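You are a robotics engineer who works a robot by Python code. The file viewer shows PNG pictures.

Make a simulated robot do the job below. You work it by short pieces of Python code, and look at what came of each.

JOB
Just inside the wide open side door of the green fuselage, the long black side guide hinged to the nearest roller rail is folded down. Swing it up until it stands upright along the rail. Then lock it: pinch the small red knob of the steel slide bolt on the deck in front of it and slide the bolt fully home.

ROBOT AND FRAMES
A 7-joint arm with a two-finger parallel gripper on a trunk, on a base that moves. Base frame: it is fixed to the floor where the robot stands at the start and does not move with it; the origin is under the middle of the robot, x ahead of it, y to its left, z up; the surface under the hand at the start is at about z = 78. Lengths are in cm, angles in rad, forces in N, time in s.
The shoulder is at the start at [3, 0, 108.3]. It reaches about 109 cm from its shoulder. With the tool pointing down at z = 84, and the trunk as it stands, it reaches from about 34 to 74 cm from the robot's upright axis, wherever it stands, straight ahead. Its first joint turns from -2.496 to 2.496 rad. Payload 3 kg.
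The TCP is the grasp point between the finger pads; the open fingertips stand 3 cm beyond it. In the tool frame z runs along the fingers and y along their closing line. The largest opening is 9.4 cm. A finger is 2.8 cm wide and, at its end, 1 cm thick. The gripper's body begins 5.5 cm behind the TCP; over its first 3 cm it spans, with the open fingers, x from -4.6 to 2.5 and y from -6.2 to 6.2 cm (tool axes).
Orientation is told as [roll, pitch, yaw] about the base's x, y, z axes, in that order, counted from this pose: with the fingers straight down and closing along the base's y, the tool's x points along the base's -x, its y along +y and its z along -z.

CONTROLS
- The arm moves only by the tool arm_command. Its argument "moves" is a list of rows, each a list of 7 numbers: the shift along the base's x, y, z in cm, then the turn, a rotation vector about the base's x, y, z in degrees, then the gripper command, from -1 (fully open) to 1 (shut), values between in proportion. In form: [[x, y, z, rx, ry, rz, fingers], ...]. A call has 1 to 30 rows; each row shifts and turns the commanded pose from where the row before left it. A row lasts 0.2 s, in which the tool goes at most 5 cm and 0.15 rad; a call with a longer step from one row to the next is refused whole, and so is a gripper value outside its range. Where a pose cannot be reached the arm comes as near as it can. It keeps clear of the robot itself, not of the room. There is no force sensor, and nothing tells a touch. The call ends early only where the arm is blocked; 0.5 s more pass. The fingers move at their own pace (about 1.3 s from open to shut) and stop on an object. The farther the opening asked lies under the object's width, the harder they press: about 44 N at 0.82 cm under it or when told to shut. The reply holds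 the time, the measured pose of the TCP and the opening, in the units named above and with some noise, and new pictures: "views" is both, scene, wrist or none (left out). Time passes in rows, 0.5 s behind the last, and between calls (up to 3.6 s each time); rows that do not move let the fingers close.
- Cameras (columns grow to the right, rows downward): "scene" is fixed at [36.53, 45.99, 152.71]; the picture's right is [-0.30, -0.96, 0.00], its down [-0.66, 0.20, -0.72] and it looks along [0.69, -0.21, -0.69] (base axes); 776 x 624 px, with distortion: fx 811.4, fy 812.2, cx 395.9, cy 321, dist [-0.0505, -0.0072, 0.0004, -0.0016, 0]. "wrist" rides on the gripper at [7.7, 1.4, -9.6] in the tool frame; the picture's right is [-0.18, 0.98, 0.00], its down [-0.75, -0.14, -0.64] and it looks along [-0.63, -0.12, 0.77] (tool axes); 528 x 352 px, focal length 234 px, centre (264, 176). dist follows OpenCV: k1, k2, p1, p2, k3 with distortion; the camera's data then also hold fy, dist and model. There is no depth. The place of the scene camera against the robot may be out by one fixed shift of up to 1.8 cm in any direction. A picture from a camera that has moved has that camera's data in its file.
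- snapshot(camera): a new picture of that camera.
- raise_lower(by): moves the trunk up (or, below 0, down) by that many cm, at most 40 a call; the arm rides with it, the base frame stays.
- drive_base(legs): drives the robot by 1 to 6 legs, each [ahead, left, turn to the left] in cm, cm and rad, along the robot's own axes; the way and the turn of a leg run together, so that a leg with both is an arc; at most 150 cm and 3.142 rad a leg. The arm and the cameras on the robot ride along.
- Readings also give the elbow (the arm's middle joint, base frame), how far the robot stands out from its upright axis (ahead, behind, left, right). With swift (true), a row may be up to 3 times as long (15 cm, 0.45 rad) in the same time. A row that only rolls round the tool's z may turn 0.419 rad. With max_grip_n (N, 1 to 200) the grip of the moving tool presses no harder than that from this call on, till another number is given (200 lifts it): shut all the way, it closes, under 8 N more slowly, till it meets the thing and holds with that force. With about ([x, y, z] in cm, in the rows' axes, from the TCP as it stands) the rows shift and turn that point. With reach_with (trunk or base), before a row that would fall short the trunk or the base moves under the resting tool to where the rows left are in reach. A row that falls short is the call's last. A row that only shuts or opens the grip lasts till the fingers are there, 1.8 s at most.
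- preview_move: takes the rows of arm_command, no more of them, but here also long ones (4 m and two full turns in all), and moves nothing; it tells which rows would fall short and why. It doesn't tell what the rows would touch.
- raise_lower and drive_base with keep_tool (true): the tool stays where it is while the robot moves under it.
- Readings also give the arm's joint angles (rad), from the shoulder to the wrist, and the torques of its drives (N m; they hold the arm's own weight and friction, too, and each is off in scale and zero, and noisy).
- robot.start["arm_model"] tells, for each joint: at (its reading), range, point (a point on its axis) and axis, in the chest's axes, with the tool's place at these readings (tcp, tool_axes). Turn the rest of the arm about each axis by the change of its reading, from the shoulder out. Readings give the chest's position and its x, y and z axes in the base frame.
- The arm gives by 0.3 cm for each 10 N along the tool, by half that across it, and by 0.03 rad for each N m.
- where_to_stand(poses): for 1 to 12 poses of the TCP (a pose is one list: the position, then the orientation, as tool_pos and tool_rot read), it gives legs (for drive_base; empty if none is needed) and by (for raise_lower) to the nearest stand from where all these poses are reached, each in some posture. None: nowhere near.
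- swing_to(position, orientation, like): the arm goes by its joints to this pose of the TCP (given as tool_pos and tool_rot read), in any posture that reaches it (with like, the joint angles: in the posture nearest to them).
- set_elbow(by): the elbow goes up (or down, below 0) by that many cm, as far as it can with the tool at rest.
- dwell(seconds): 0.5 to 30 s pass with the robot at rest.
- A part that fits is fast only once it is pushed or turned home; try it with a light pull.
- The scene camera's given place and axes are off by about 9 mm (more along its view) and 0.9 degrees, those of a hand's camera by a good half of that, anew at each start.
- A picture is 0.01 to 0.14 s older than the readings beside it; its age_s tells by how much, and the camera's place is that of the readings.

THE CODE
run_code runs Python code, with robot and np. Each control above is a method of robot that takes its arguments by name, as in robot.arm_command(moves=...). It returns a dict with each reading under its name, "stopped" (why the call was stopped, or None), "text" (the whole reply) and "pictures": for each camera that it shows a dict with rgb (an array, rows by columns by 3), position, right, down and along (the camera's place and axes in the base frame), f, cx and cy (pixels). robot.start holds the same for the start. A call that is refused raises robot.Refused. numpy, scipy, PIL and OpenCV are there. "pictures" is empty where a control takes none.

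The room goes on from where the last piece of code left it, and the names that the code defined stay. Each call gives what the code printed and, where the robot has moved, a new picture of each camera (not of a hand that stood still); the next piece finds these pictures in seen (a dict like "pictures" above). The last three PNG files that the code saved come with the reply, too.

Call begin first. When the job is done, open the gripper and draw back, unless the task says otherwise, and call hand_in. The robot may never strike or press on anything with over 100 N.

Request:
begin()

```text
The code runs in /workdir/runs/start0.
clock: 0.0
tool_pos: [57.12, 27.35, 102.37]
tool_rot: [-0.002, 0.001, -0.001]
opening: 9.39
joint angles: [-0.464, 0.321, 0.0, 0.291, 0.002, 0.335, 0.464]
joint torques: [0.81, -21.76, -1.98, -4.93, -0.16, 0.19, -0.16]
elbow: [41.38, 19.29, 140.92]
trunk travel left (down, up): [-17.5, 21.5]
robot x, y, heading: [-0.08, 0.07, -0.0]
stands out: [63.9, 29.1, 33.6, 25.4]
chest position: [0.26, 0.31, 116.75]
chest axes: [[1.0, 0.0, -0.0027], [0.0, 1.0, -0.0024], [0.0027, 0.0024, 1.0]]
at 0 s; pictures: scene, wrist
```

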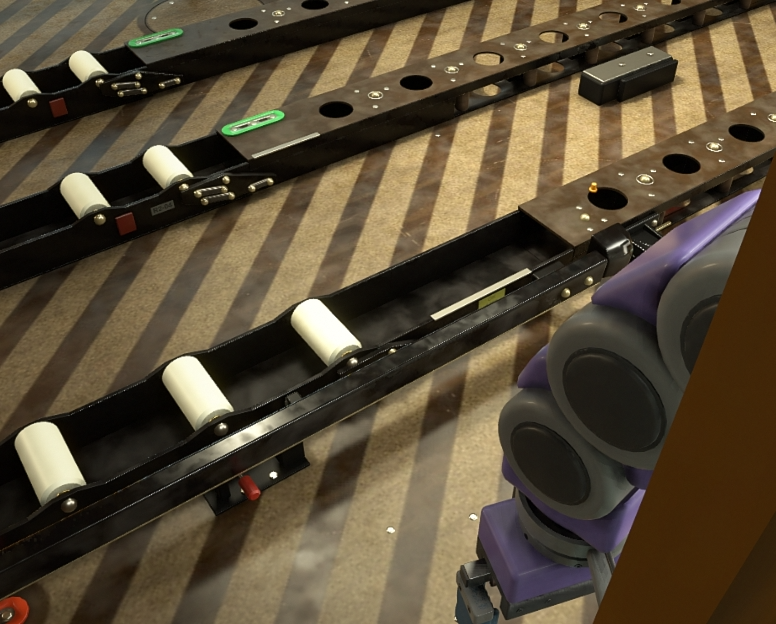

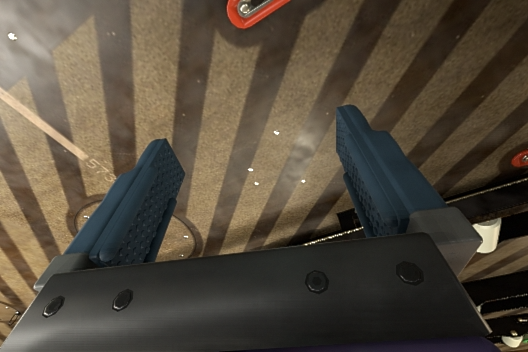

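```python
from PIL import Image
import cv2
s=robot.start
for k,v in s.items():
    if k!='pictures': print(k,v)
for c,p in s['pictures'].items():
    print(c,{k:v for k,v in p.items() if k!='rgb'})
im=s['pictures']['scene']['rgb']
Image.fromarray(im).resize((1552,1248),Image.LANCZOS).save('a.png')
Image.fromarray(im[380:600,130:400]).resize((1350,1100),Image.BICUBIC).save('b.png')
```

```text
stopped None
text clock: 0.0
tool_pos: [57.12, 27.35, 102.37]
tool_rot: [-0.002, 0.001, -0.001]
opening: 9.39
joint angles: [-0.464, 0.321, 0.0, 0.291, 0.002, 0.335, 0.464]
joint torques: [0.81, -21.76, -1.98, -4.93, -0.16, 0.19, -0.16]
elbow: [41.38, 19.29, 140.92]
trunk travel left (down, up): [-17.5, 21.5]
robot x, y, heading: [-0.08, 0.07, -0.0]
stands out: [63.9, 29.1, 33.6, 25.4]
chest position: [0.26, 0.31, 116.75]
chest axes: [[1.0, 0.0, -0.0027], [0.0, 1.0, -0.0024], [0.0027, 0.0024, 1.0]]
clock 0.0
tool_pos [57.12, 27.35, 102.37]
tool_rot [-0.002, 0.001, -0.001]
opening 9.39
joint angles [-0.464, 0.321, 0.0, 0.291, 0.002, 0.335, 0.464]
joint torques [0.81, -21.76, -1.98, -4.93, -0.16, 0.19, -0.16]
elbow [41.38, 19.29, 140.92]
trunk travel left (down, up) [-17.5, 21.5]
robot x, y, heading [-0.08, 0.07, -0.0]
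stands out [63.9, 29.1, 33.6, 25.4]
chest position [0.26, 0.31, 116.75]
chest axes [[1.0, 0.0, -0.0027], [0.0, 1.0, -0.0024], [0.0027, 0.0024, 1.0]]
arm_model {'at': [-0.46478, 0.32166, -0.00052, 0.29182, 0.0014, 0.3358, 0.46513], 'range': [[-2.46091, 2.46091], [-0.41888, 0.64577], [-0.62832, 0.62832], [-0.29671, 0.64577], [-2.86234, 2.86234], [-0.68068, 0.68068], [-3.00197, 3.00197]], 'point': [[2.71, -0.26, -8.41], [8.24, 2.49, 12.04], [18.24, 7.5, 19.84], [40.99, 18.93, 24.25], [46.16, 21.52, 20.64], [56.62, 26.8, 5.68], [56.65, 26.82, -0.32]], 'axis': [[0.0027, 0.0024, -1.0], [-1.3446, 2.6818, 0.0029], [1.0224, 0.5144, -1.6401], [-1.7957, 3.5743, 0.0016], [0.758, 0.381, -0.5295], [-1.3448, 2.6817, 0.0047], [0.0043, 0.0039, -1.0]], 'slides': [False, False, False, False, False, False, False], 'tcp': [56.71, 26.87, -13.82], 'tool_axes': [[-1.0, 0.0003, -0.0043], [0.0003, 1.0, 0.0039], [0.0043, 0.0039, -1.0]]}
scene {'position': array([ 36.53,  45.99, 152.71]), 'right': array([-0.2959, -0.9552,  0.    ]), 'down': array([-0.658 ,  0.2038, -0.7249]), 'along': array([ 0.6925, -0.2145, -0.6888]), 'f': 811.4, 'cx': 395.9, 'cy': 321.0, 'fy': 812.2, 'dist': array([-0.0505, -0.0072,  0.0004, -0.0016,  0.    ]), 'model': 'radial', 'age_s': 0.081}
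wrist {'position': array([ 49.55,  28.89, 111.92]), 'right': array([ 0.1834,  0.9831, -0.0016]), 'down': array([ 0.7554, -0.1399,  0.6401]), 'along': array([ 0.6291, -0.1186, -0.7683]), 'f': 233.5, 'cx': 264.0, 'cy': 176.0, 'age_s': 0.047}
at 0 s; pictures: a.png, b.png
```

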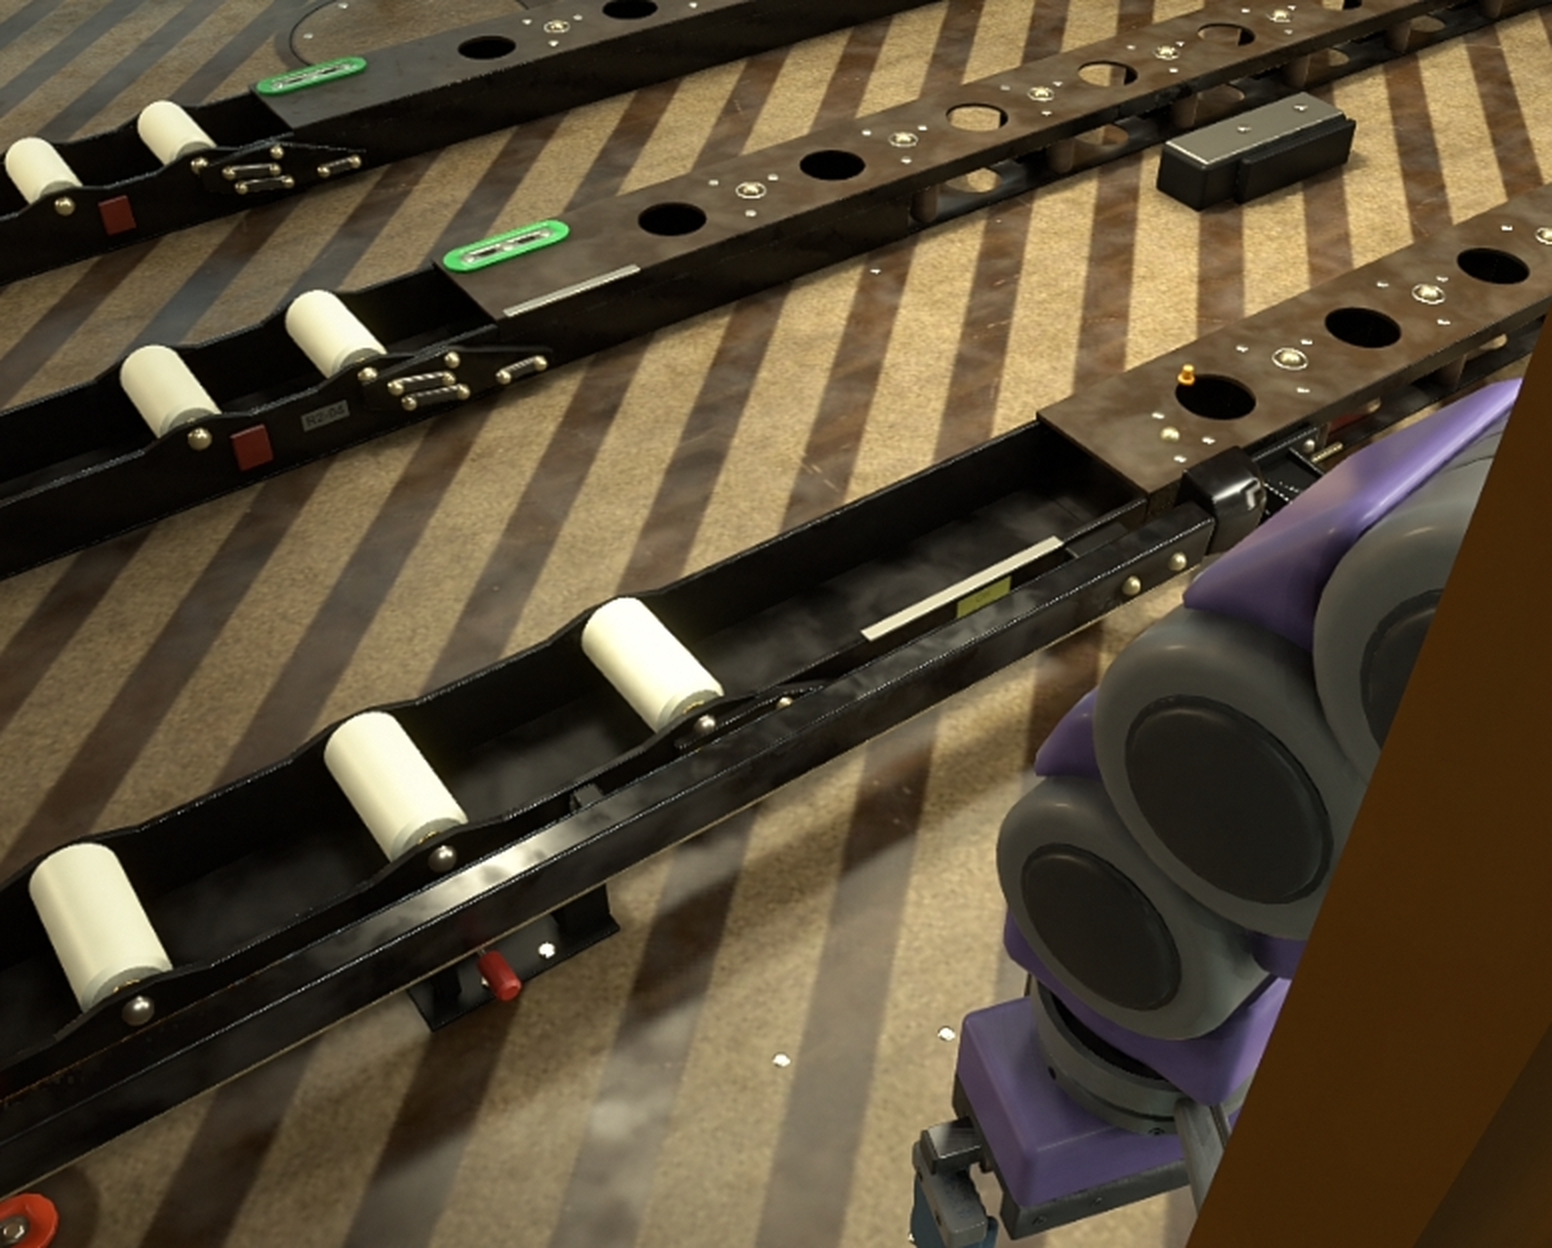

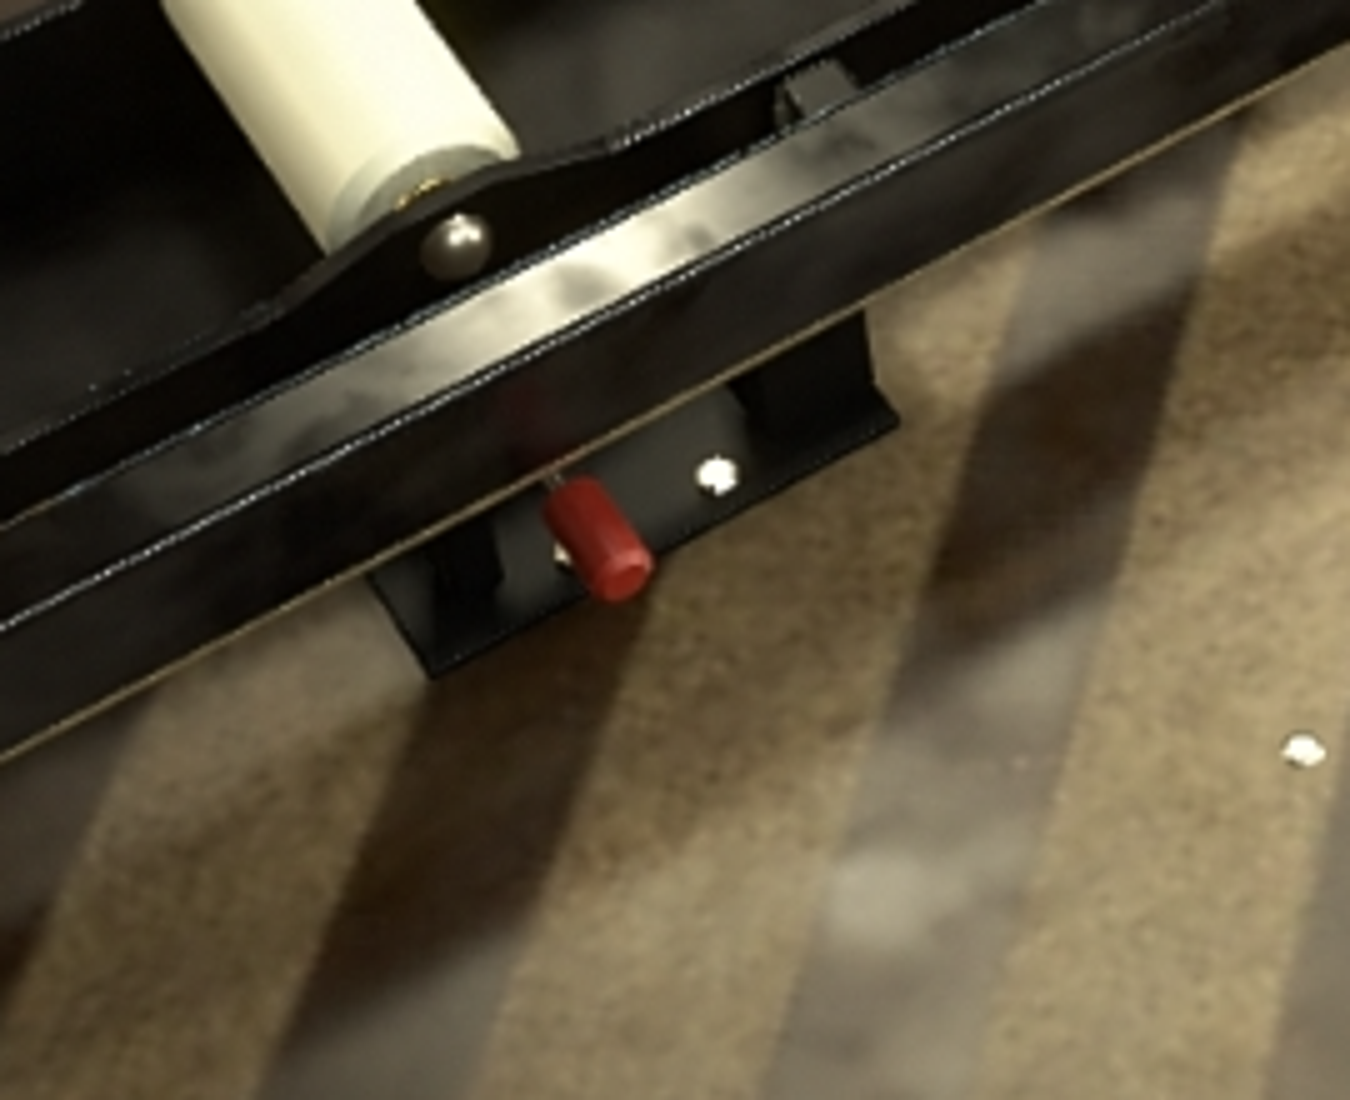

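```python
from scipy.spatial.transform import Rotation as Rot
np.set_printoptions(precision=2,suppress=True)
def ray(p,u,v):
    K=np.array([[p['f'],0,p['cx']],[0,p.get('fy',p['f']),p['cy']],[0,0,1]])
    d=p.get('dist',np.zeros(5))
    x,y=cv2.undistortPoints(np.array([[[u,v]]],float),K,np.array(d,float))[0,0]
    r=np.array(p['along'])+x*np.array(p['right'])+y*np.array(p['down'])
    return np.array(p['position'],float),r/np.linalg.norm(r)
def onz(p,u,v,z):
    o,r=ray(p,u,v); return o+r*(z-o[2])/r[2]
def proj(p,P):
    P=np.atleast_2d(P)-p['position']
    c=np.stack([P@p['right'],P@p['down'],P@p['along']],1)
    K=np.array([[p['f'],0,p['cx']],[0,p.get('fy',p['f']),p['cy']],[0,0,1]])
    return cv2.projectPoints(c,np.zeros(3),np.zeros(3),K,np.array(p.get('dist',np.zeros(5)),float))[0][:,0]
def tri(obs):
    A=np.zeros((3,3));b=np.zeros(3)
    for p,u,v in obs:
        o,r=ray(p,u,v);M=np.eye(3)-np.outer(r,r);A+=M;b+=M@o
    X=np.linalg.solve(A,b)
    return X,[proj(p,X)[0]-np.array([u,v]) for p,u,v in obs]
S0=s['pictures']['scene'];W0=s['pictures']['wrist']
for n,(u,v,z) in dict(plateL=(216.5,516,78),plateR=(310,464,78),knob=(255,495,80),knob0=(244,479,80),gL=(0,592,81),gR=(607,275,81),riv1=(390.5,530,78),riv2=(473,517,78),rollerbolt=(221.5,429,84),rb2=(69,505,84),rb3=(353,361,84),red=(10,610,78)).items():
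    print(n,onz(S0,u,v,z))
for u,v in [(276,132),(250,170),(256,183),(303,181),(260,5)]: print(onz(W0,u,v,78))
Image.fromarray(W0['rgb']).resize((1584,1056),Image.BICUBIC).save('a.png')
g=(255*(im/255.)**0.5).astype(np.uint8)
Image.fromarray(g[180:400,400:700]).resize((1500,1100),Image.BICUBIC).save('b.png')
Image.fromarray(g[330:624,0:400]).resize((1600,1176),Image.BICUBIC).save('c.png')
```

```text
plateL [88.39 50.03 78.  ]
plateR [92.14 38.92 78.  ]
knob [88.41 45.61 80.  ]
knob0 [90.8  46.38 80.  ]
gL [83.78 71.18 81.  ]
gR [108.8   -6.71  81.  ]
riv1 [81.28 32.72 78.  ]
riv2 [80.17 23.83 78.  ]
rollerbolt [95.01 47.6  84.  ]
rb2 [89.78 63.71 84.  ]
rb3 [100.62  31.39  84.  ]
red [83.45 71.21 78.  ]
[68.48 27.3  78.  ]
[75.43 21.37 78.  ]
[78.78 21.8  78.  ]
[79.92 30.8  78.  ]
[51.54 27.99 78.  ]
at 0 s; pictures: a.png, b.png, c.png
```

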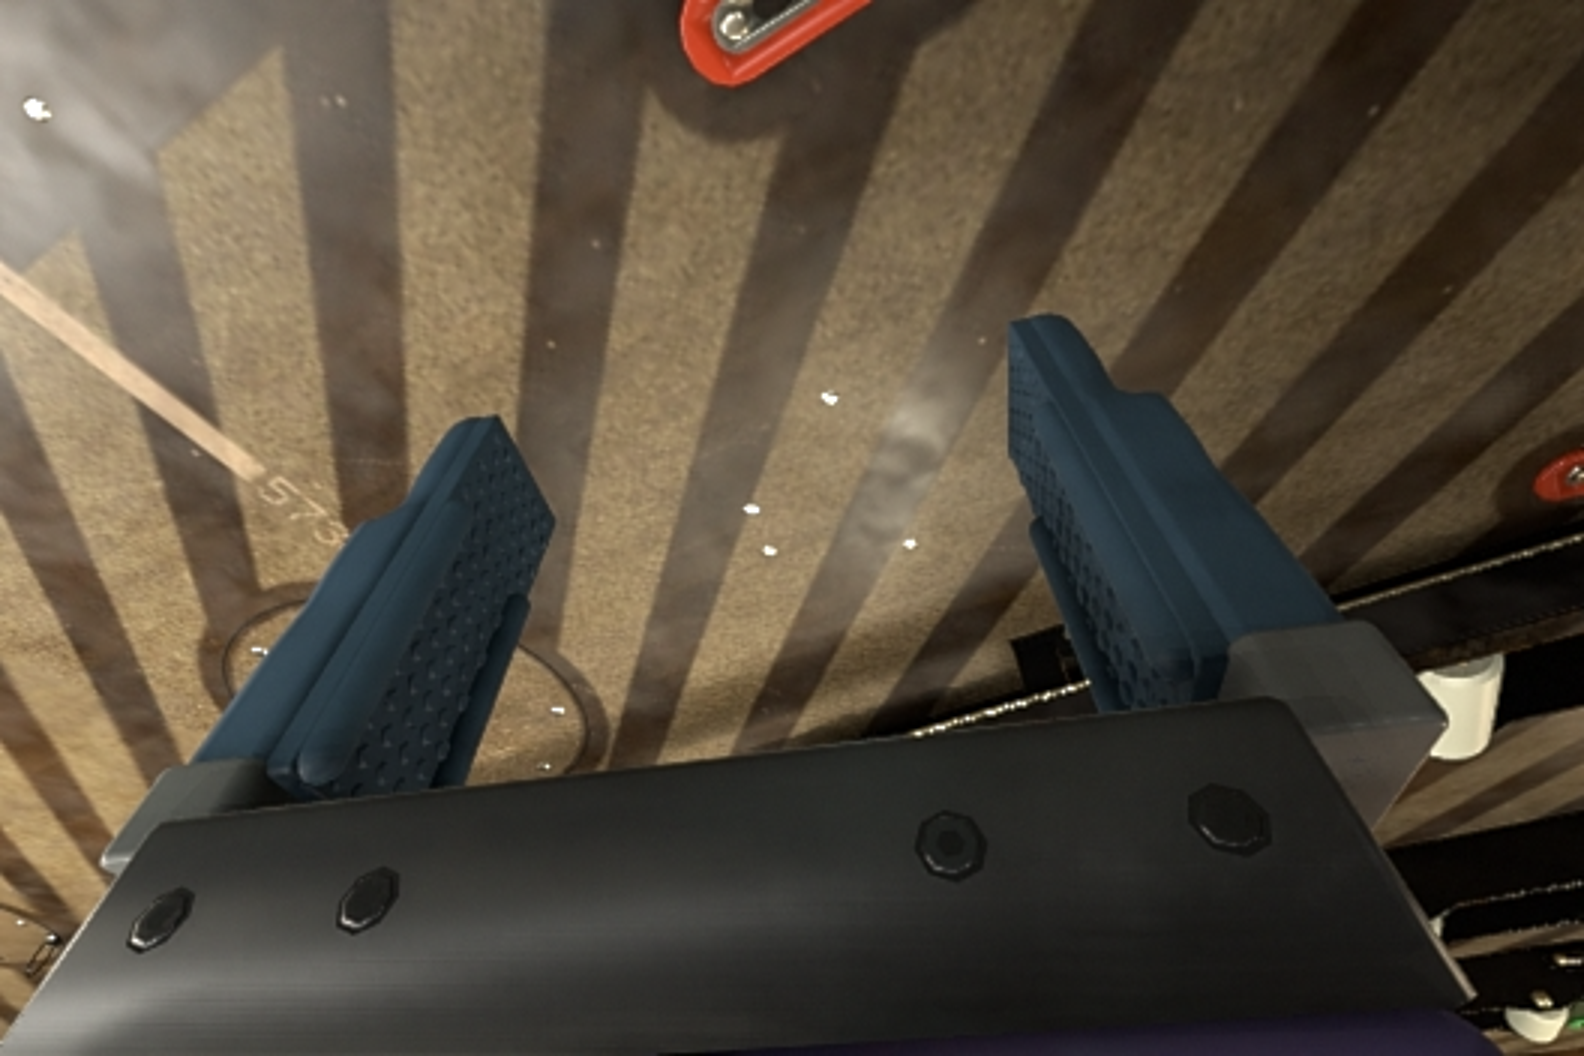

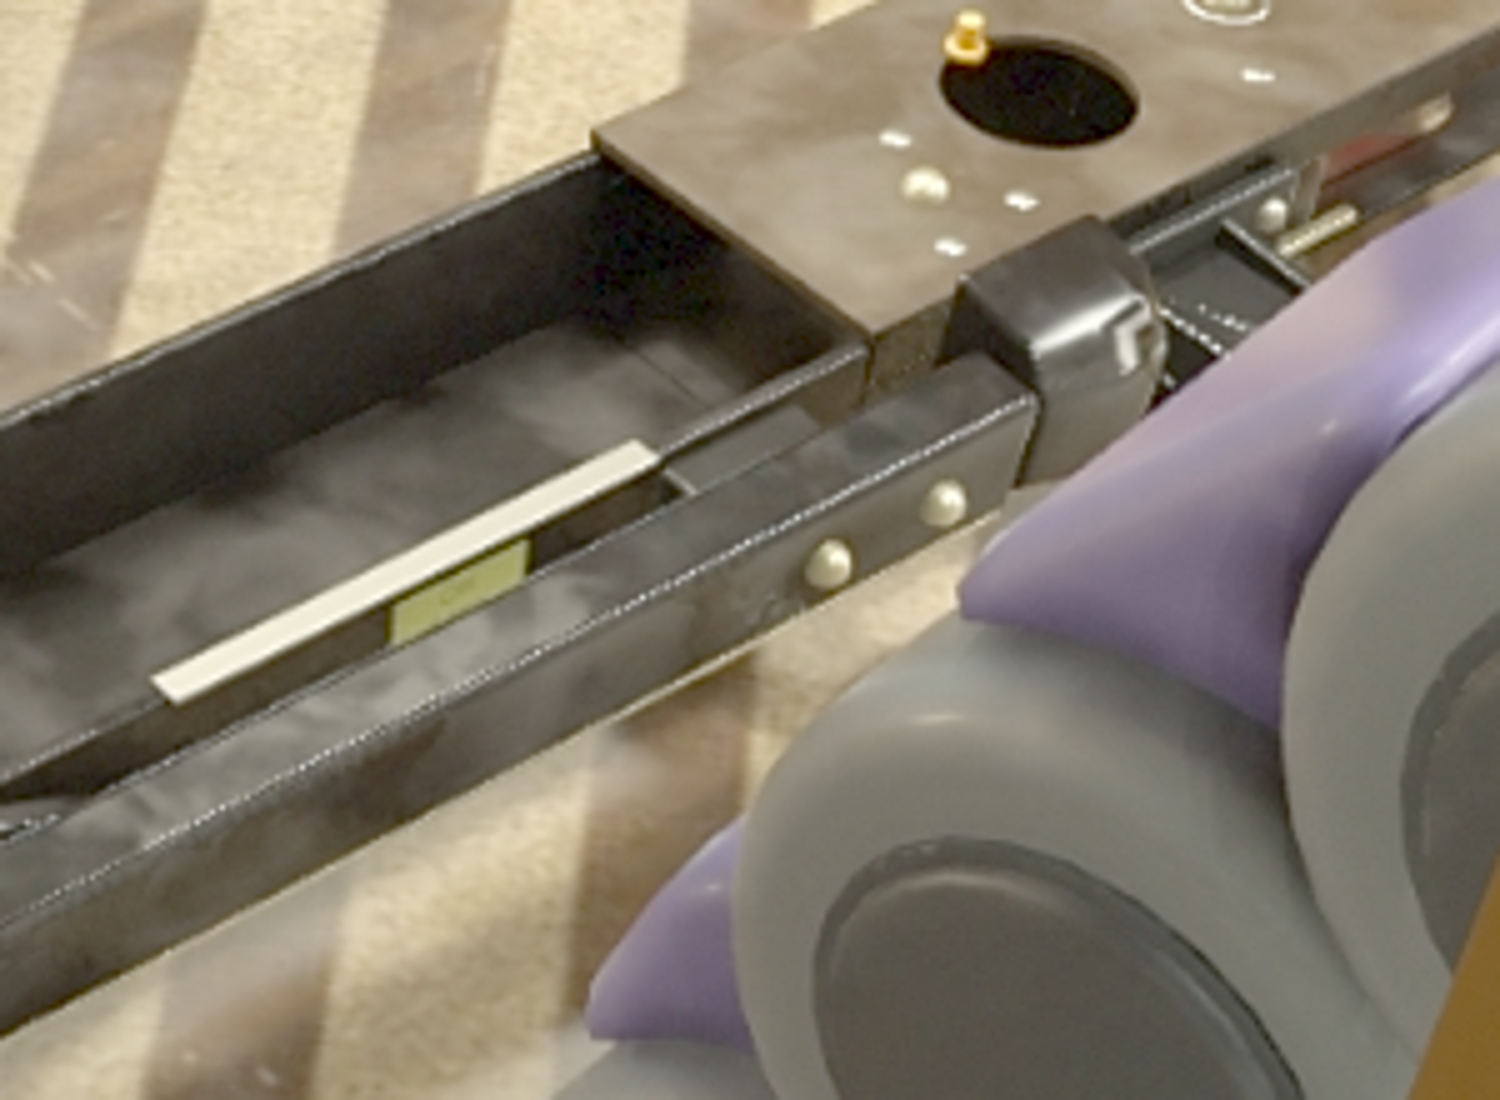

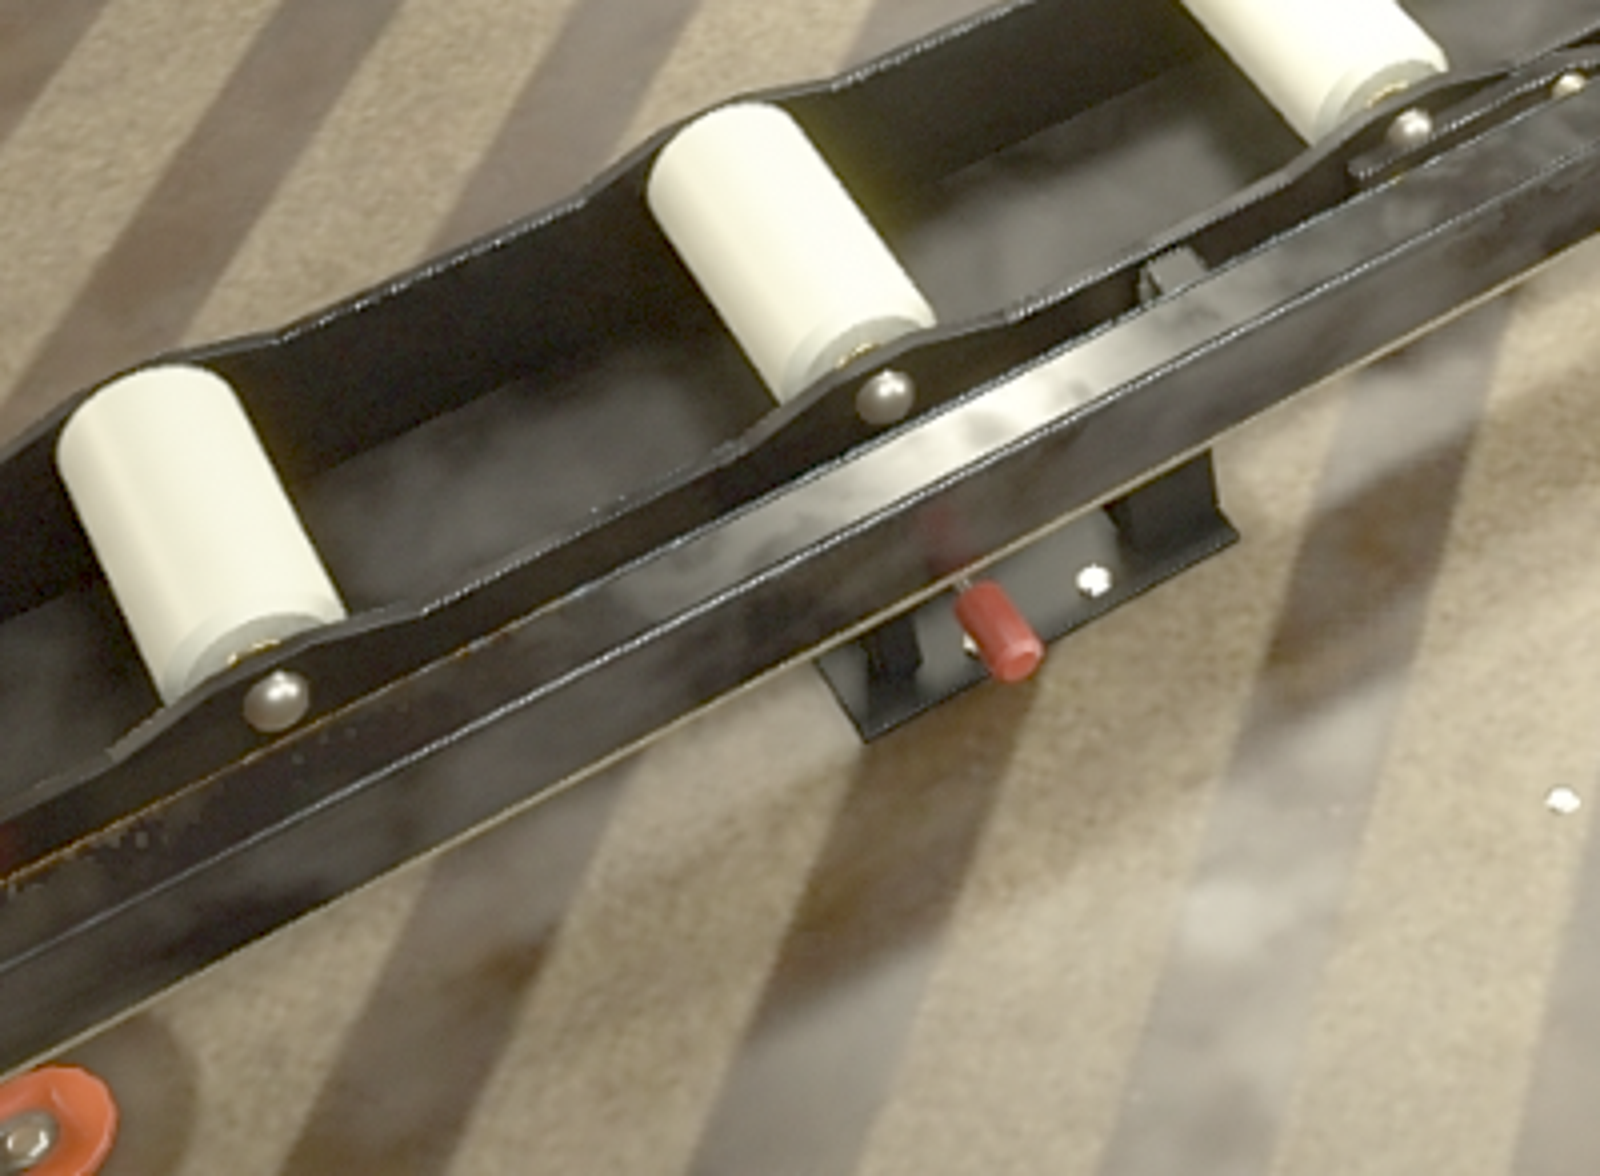

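```python
R0=np.diag([-1.,1,-1])
def Rof(rpy): return Rot.from_euler('xyz',rpy).as_matrix()@R0
def rpyof(R): return Rot.from_matrix(R@R0.T).as_euler('xyz')
last=s
def show(r,keys=('clock','tool_pos','tool_rot','opening','joint angles','joint torques','elbow','stopped')):
    print({k:r.get(k) for k in keys})
cur={'p':np.array(s['tool_pos']),'R':Rof(s['tool_rot']),'g':-1.}
def sync(r):
    global last
    last=r;cur['p']=np.array(r['tool_pos'],float);cur['R']=Rof(r['tool_rot'])
def rows_to(p,R,g,step=3.,astep=0.1,p0=None,R0_=None):
    p0=cur['p'] if p0 is None else p0; Ra=cur['R'] if R0_ is None else R0_
    d=np.array(p,float)-p0; rv=Rot.from_matrix(R@Ra.T).as_rotvec()
    n=int(max(1,np.ceil(np.linalg.norm(d)/step),np.ceil(np.linalg.norm(rv)/astep)))
    return [list(map(float,np.r_[d/n,np.degrees(rv)/n,g])) for _ in range(n)]
def go(p,R=None,g=None,step=3.,astep=0.1,views='none',**kw):
    R=cur['R'] if R is None else R
    g=cur['g'] if g is None else g
    rows=rows_to(p,R,g,step,astep)
    cur['g']=g
    for i in range(0,len(rows),30):
        a=dict(moves=rows[i:i+30],**kw)
        if views!='none' and i+30>=len(rows): a['views']=views
        r=robot.arm_command(**a)
        if r['stopped']: break
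    sync(r);show(r);return r
def Rt(pitch,yaw,roll=0):
    # pitch: fingers tilted forward (deg); roll about tool z
    return Rot.from_euler('z',yaw,degrees=True).as_matrix()@Rot.from_euler('y',-pitch,degrees=True).as_matrix()@R0@Rot.from_euler('z',roll,degrees=True).as_matrix()
print(Rt(30,18))
pv=robot.preview_move(moves=rows_to([62,32,102],Rt(35,18),-1)); print(pv['text'])
```

```text
[[-0.82 -0.31  0.48]
 [-0.27  0.95  0.15]
 [-0.5   0.   -0.87]]
every row is in reach
at 0 s; pictures: scene, wrist
```

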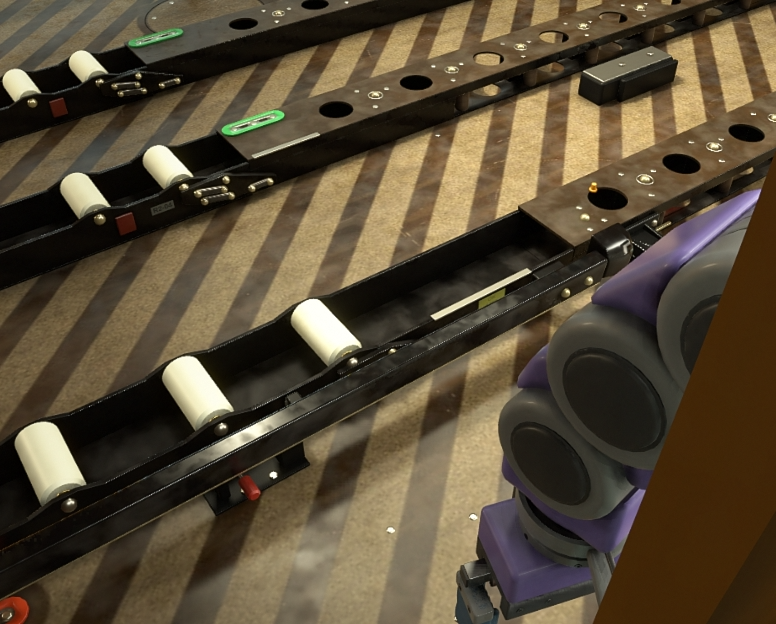

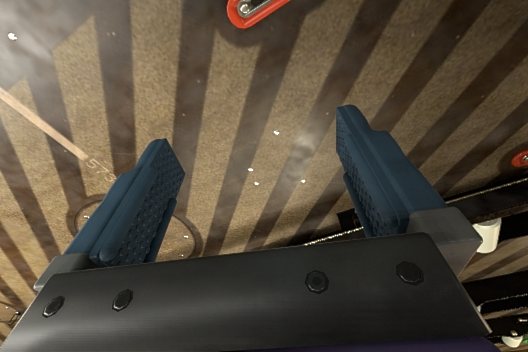

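```python
r=go([62,30,102],Rt(35,18),-1,views='both')
def up(p,k=3,gam=0.7,name='a.png',flip=True,box=None):
    a=p['rgb']
    if box: a=a[box[1]:box[3],box[0]:box[2]]
    a=(255*(a/255.)**gam).astype(np.uint8)
    if flip: a=a[::-1,::-1]
    Image.fromarray(np.ascontiguousarray(a)).resize((int(a.shape[1]*k),int(a.shape[0]*k)),Image.BICUBIC).save(name)
W1=r['pictures']['wrist'];S1=r['pictures']['scene']
up(W1)
```

```text
{'clock': 2.7, 'tool_pos': [62.03, 29.86, 102.32], 'tool_rot': [0.001, -0.61, 0.32], 'opening': 9.39, 'joint angles': [-0.389, 0.278, -0.152, 0.424, -0.073, 0.002, 0.433], 'joint torques': [1.79, -20.28, 0.21, -3.65, -0.22, -0.59, -0.14], 'elbow': [36.35, 21.46, 139.98], 'stopped': None}
at 3 s; pictures: scene, wrist, a.png
```

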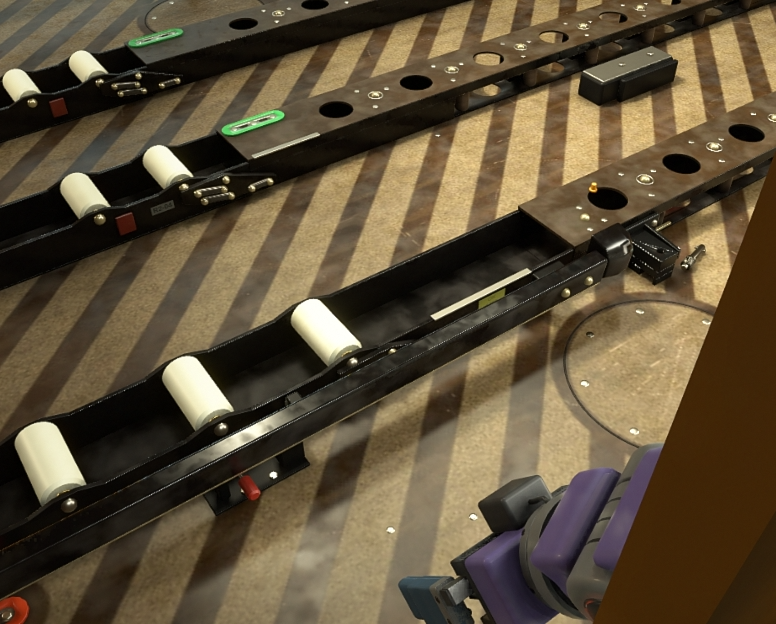

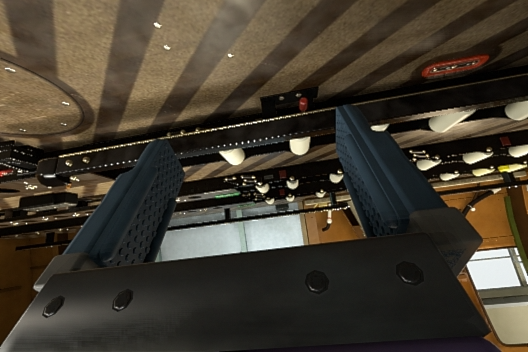

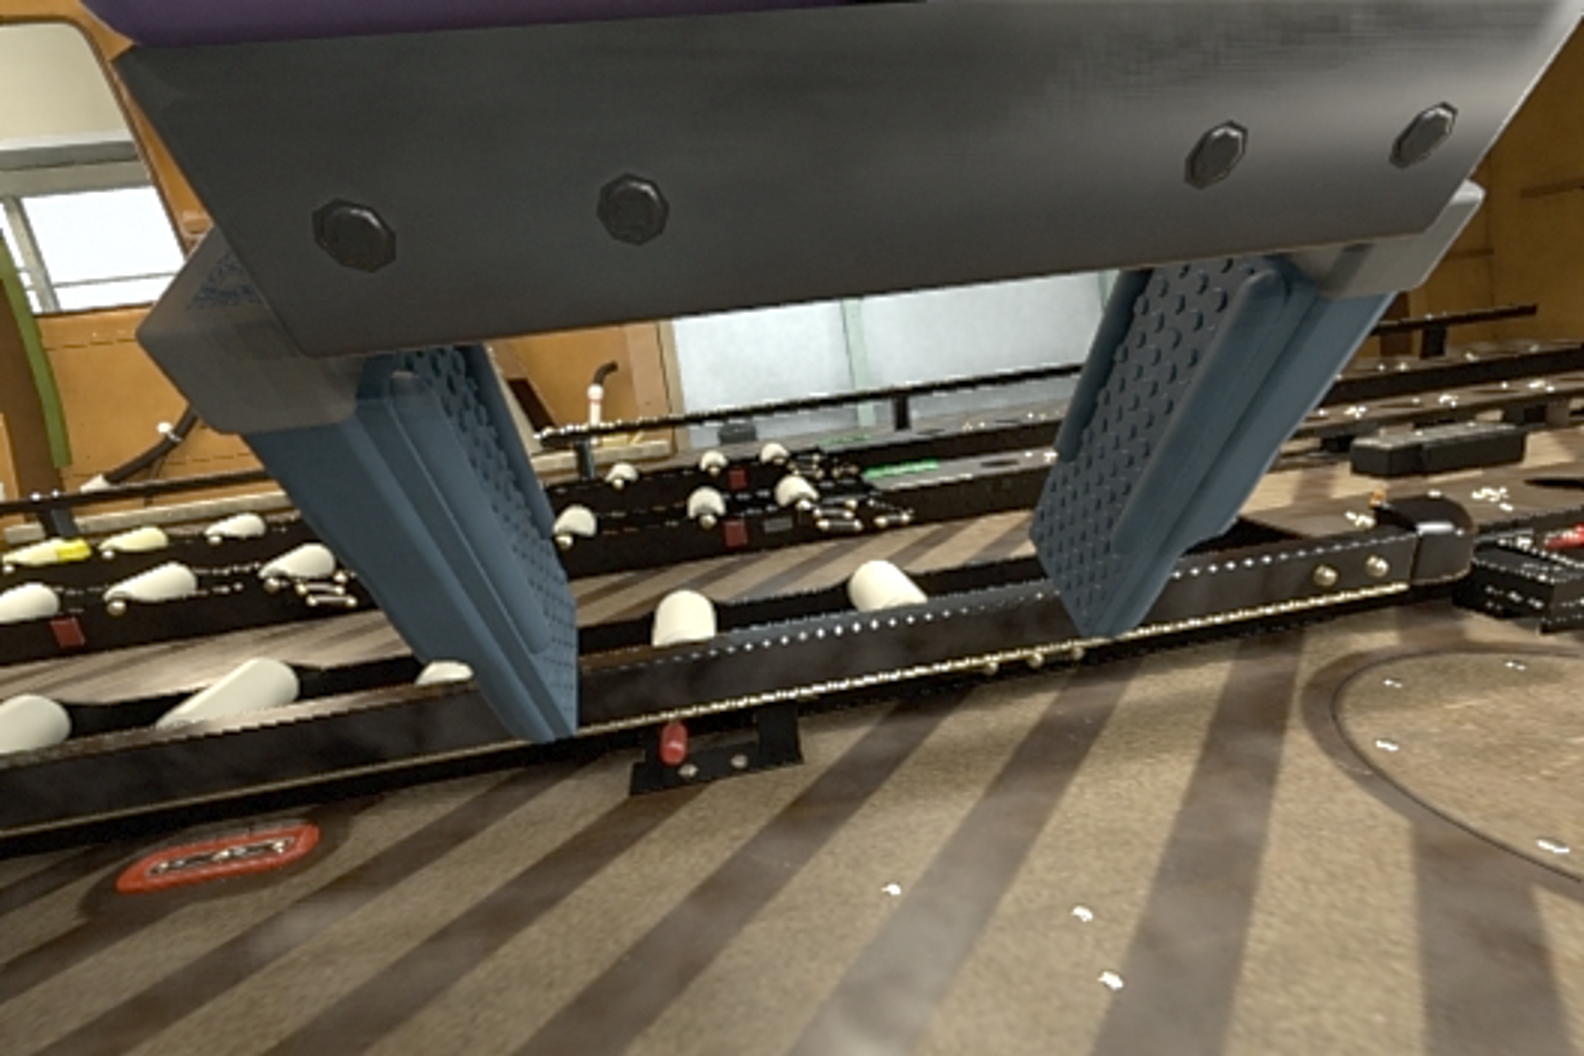

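```python
print(robot.preview_move(moves=rows_to([60,20,106],Rt(10,110),-1))['text'])
r=go([60,20,106],Rt(10,110),-1,views='both')
W2=r['pictures']['wrist'];up(W2)
```

```text
every row is in reach
{'clock': 6.6, 'tool_pos': [59.88, 20.21, 105.97], 'tool_rot': [0.0, -0.178, 1.917], 'opening': 9.39, 'joint angles': [-0.838, 0.297, 0.443, 0.216, -0.358, 0.415, -1.703], 'joint torques': [1.74, -17.26, -7.21, -5.12, 0.1, 0.45, -0.05], 'elbow': [42.23, 9.78, 140.75], 'stopped': None}
at 7 s; pictures: scene, wrist, a.png
```

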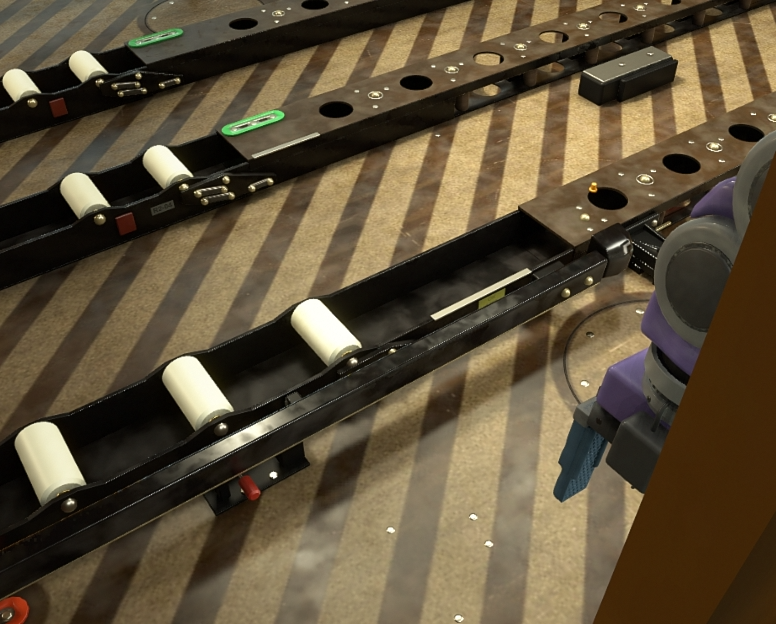

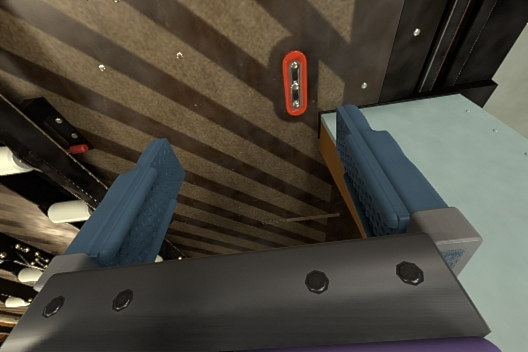

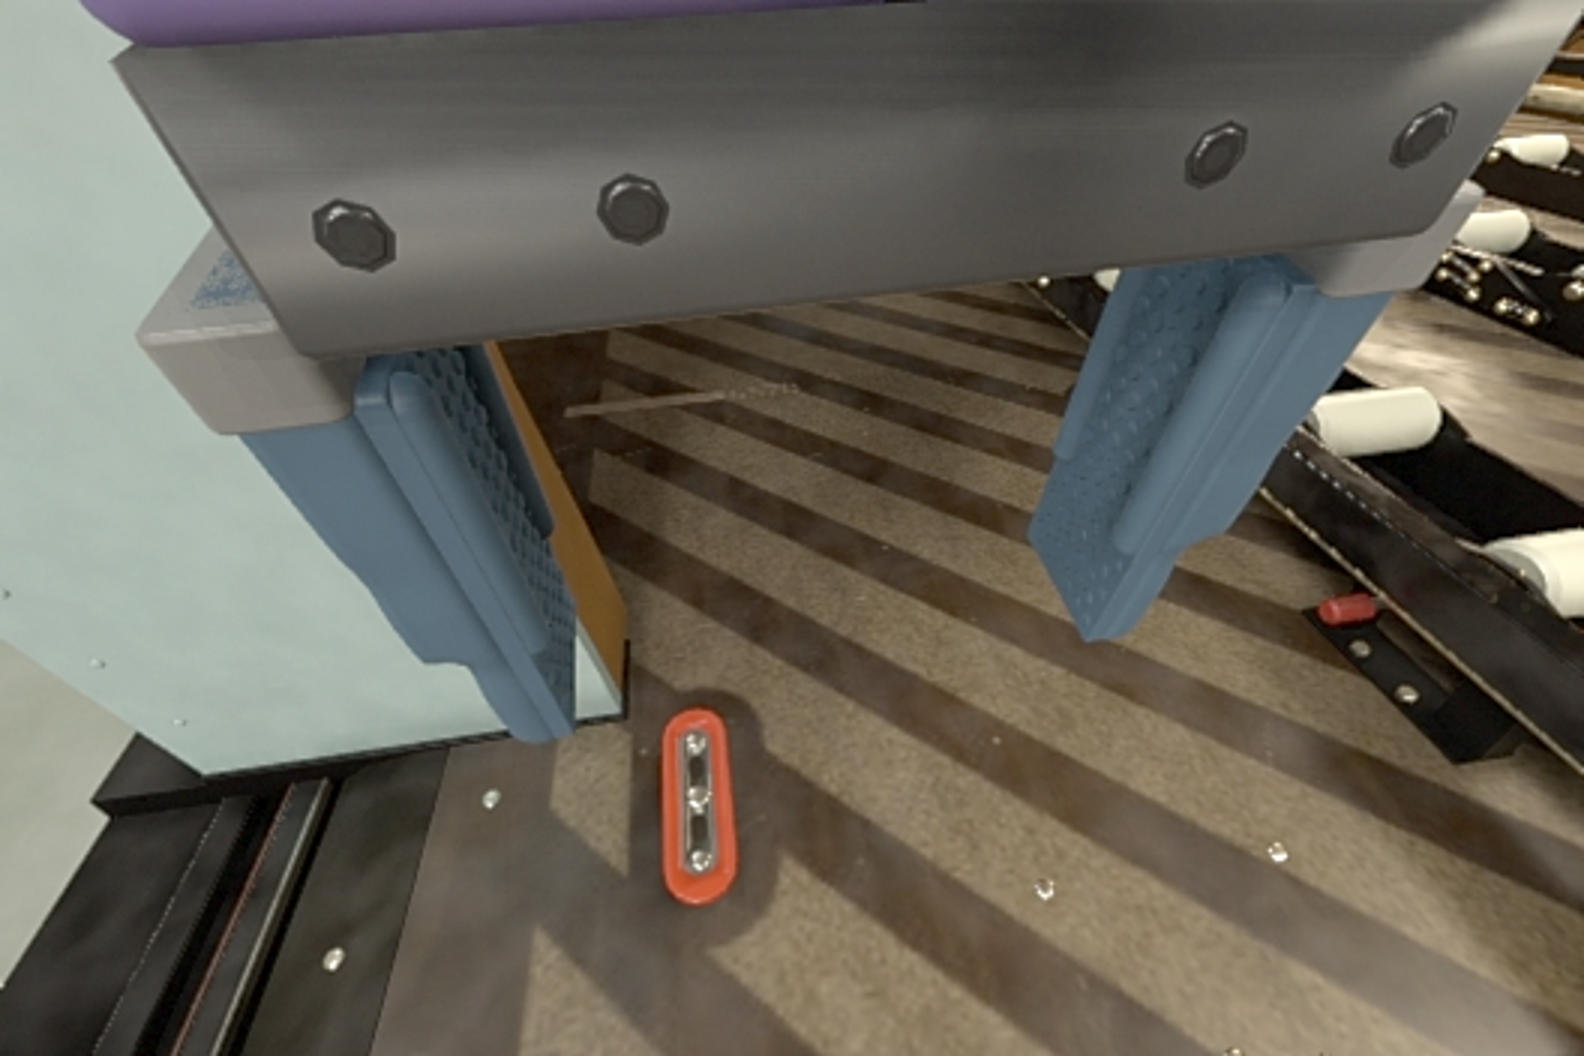

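```python
def F(u,v,k=3): return (528-u/k-0.5,352-v/k-0.5)
yaw=np.radians(18.6)
nn=np.array([np.cos(yaw),np.sin(yaw),0]);tt=np.array([-np.sin(yaw),np.cos(yaw),0])
def nt(P): return np.array([P@nn,P@tt,P[2]])
for n,uv in dict(jamb_in=(625,718),jamb_in2=(628,640),jamb_out=(205,778),blk=(95,803),sill=(105,822),sill2=(0,990),plate=(1457,762),plate2=(1303,610),r1=(1045,888),r2=(1277,852),red=(698,905)).items():
    P=onz(W2,*F(*uv),78);print(n,P,nt(P))
print(tri([(W2,*F(1277,852)),(W1,*F(891,888)),(W0,303,181)]))
print(tri([(W2,*F(1457,762)),(W1,*F(803,763)),(S0,310,464)]))
print(tri([(W2,*F(1457,762)),(W1,*F(803,763))]))
print(tri([(W2,*F(1303,610)),(W1,*F(630,795))]))
print(tri([(W2,*F(1323,611)),(W1,*F(672,753))]))
print(tri([(W2,*F(1323,611)),(W1,*F(672,753)),(S0,255,495)]))
print(robot.where_to_stand(poses=[[88,45,81,0,-0.8,0.32],[92,35,85,0,0,0.32]])['text'])
```

```text
jamb_in [46.48 33.84 78.  ] [54.84 17.25 78.  ]
jamb_in2 [44.55 39.82 78.  ] [54.92 23.53 78.  ]
jamb_out [23.59 26.47 78.  ] [30.8  17.56 78.  ]
blk [18.51 24.17 78.  ] [25.25 17.01 78.  ]
sill [20.11 23.29 78.  ] [26.49 15.66 78.  ]
sill2 [22.6  15.53 78.  ] [26.37  7.51 78.  ]
plate [93.51 37.67 78.  ] [100.64   5.88  78.  ]
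plate2 [89.59 48.67 78.  ] [100.43  17.56  78.  ]
r1 [70.46 27.39 78.  ] [75.51  3.48 78.  ]
r2 [82.11 30.92 78.  ] [87.69  3.12 78.  ]
red [53.74 24.04 78.  ] [58.6   5.64 78.  ]
(array([82.02, 30.91, 76.48]), [array([ 4.73, -4.48]), array([3.16, 2.3 ]), array([0.41, 2.68])])
(array([94.28, 38.19, 75.9 ]), [array([ 3.77, -4.57]), array([4.59, 2.01]), array([ 3.33, -4.97])])
(array([93.47, 37.45, 76.92]), [array([ 3.33, -4.65]), array([2.37, 3.9 ])])
(array([90.06, 49.25, 76.43]), [array([ 1.9 , -3.36]), array([1.86, 3.35])])
(array([87.61, 44.45, 81.3 ]), [array([ 1.65, -3.07]), array([1.69, 2.82])])
(array([88.37, 45.29, 80.47]), [array([ 1.04, -3.2 ]), array([3.79, 1.32]), array([ 2.54, -3.02])])
legs: None
by: None
at 7 s; pictures: scene, wrist
```

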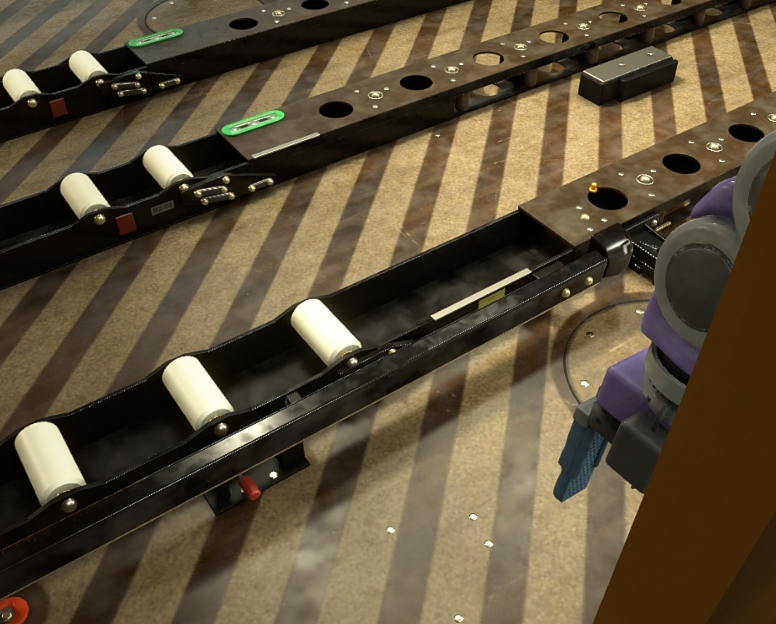

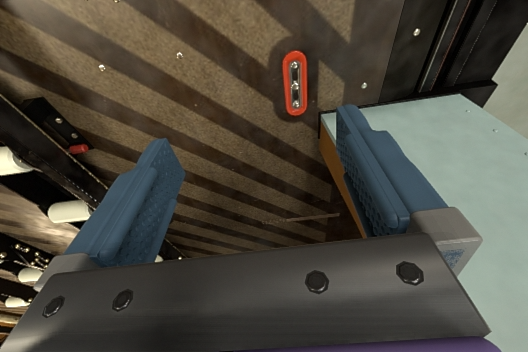

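```python
tg=([56,10,106],Rt(15,175))
print(robot.preview_move(moves=rows_to(*tg,-1))['text'])
```

```text
every row is in reach
at 7 s; pictures: scene, wrist
```

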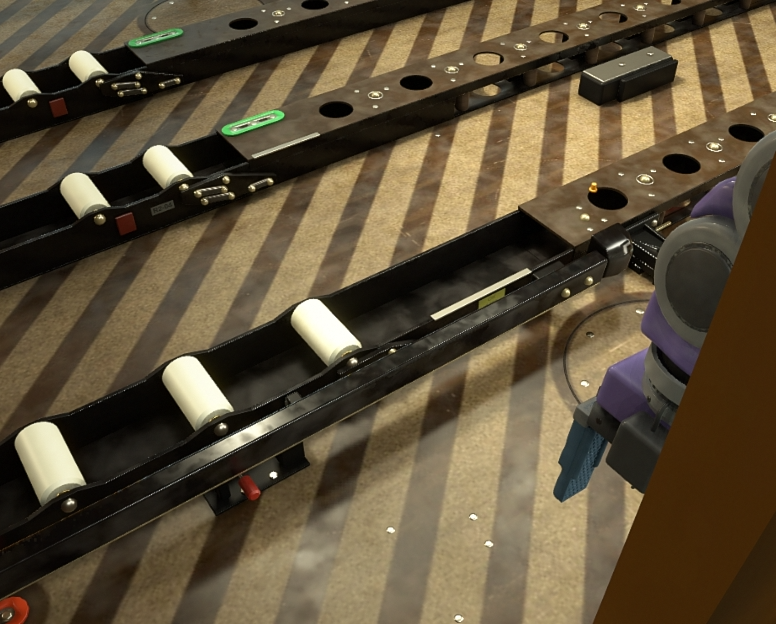

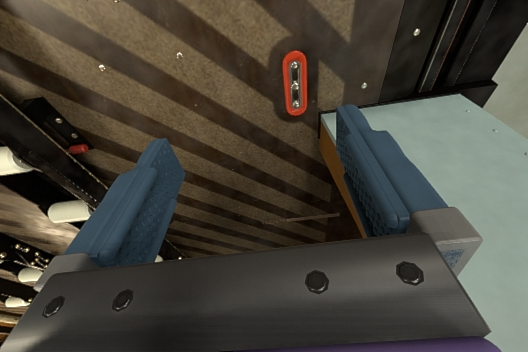

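```python
r=go(*tg,-1,views='both')
W3=r['pictures']['wrist'];up(W3);print(r['stands out'])
```

```text
{'clock': 9.4, 'tool_pos': [55.97, 9.84, 106.04], 'tool_rot': [0.0, -0.26, 3.051], 'opening': 9.39, 'joint angles': [-0.604, 0.293, 0.363, 0.246, -0.401, 0.476, -2.875], 'joint torques': [0.82, -18.01, -5.93, -4.09, -0.14, 0.35, -0.11], 'elbow': [43.42, 5.17, 142.09], 'stopped': None}
[68.9, 29.1, 26.8, 25.4]
at 9 s; pictures: scene, wrist, a.png
```

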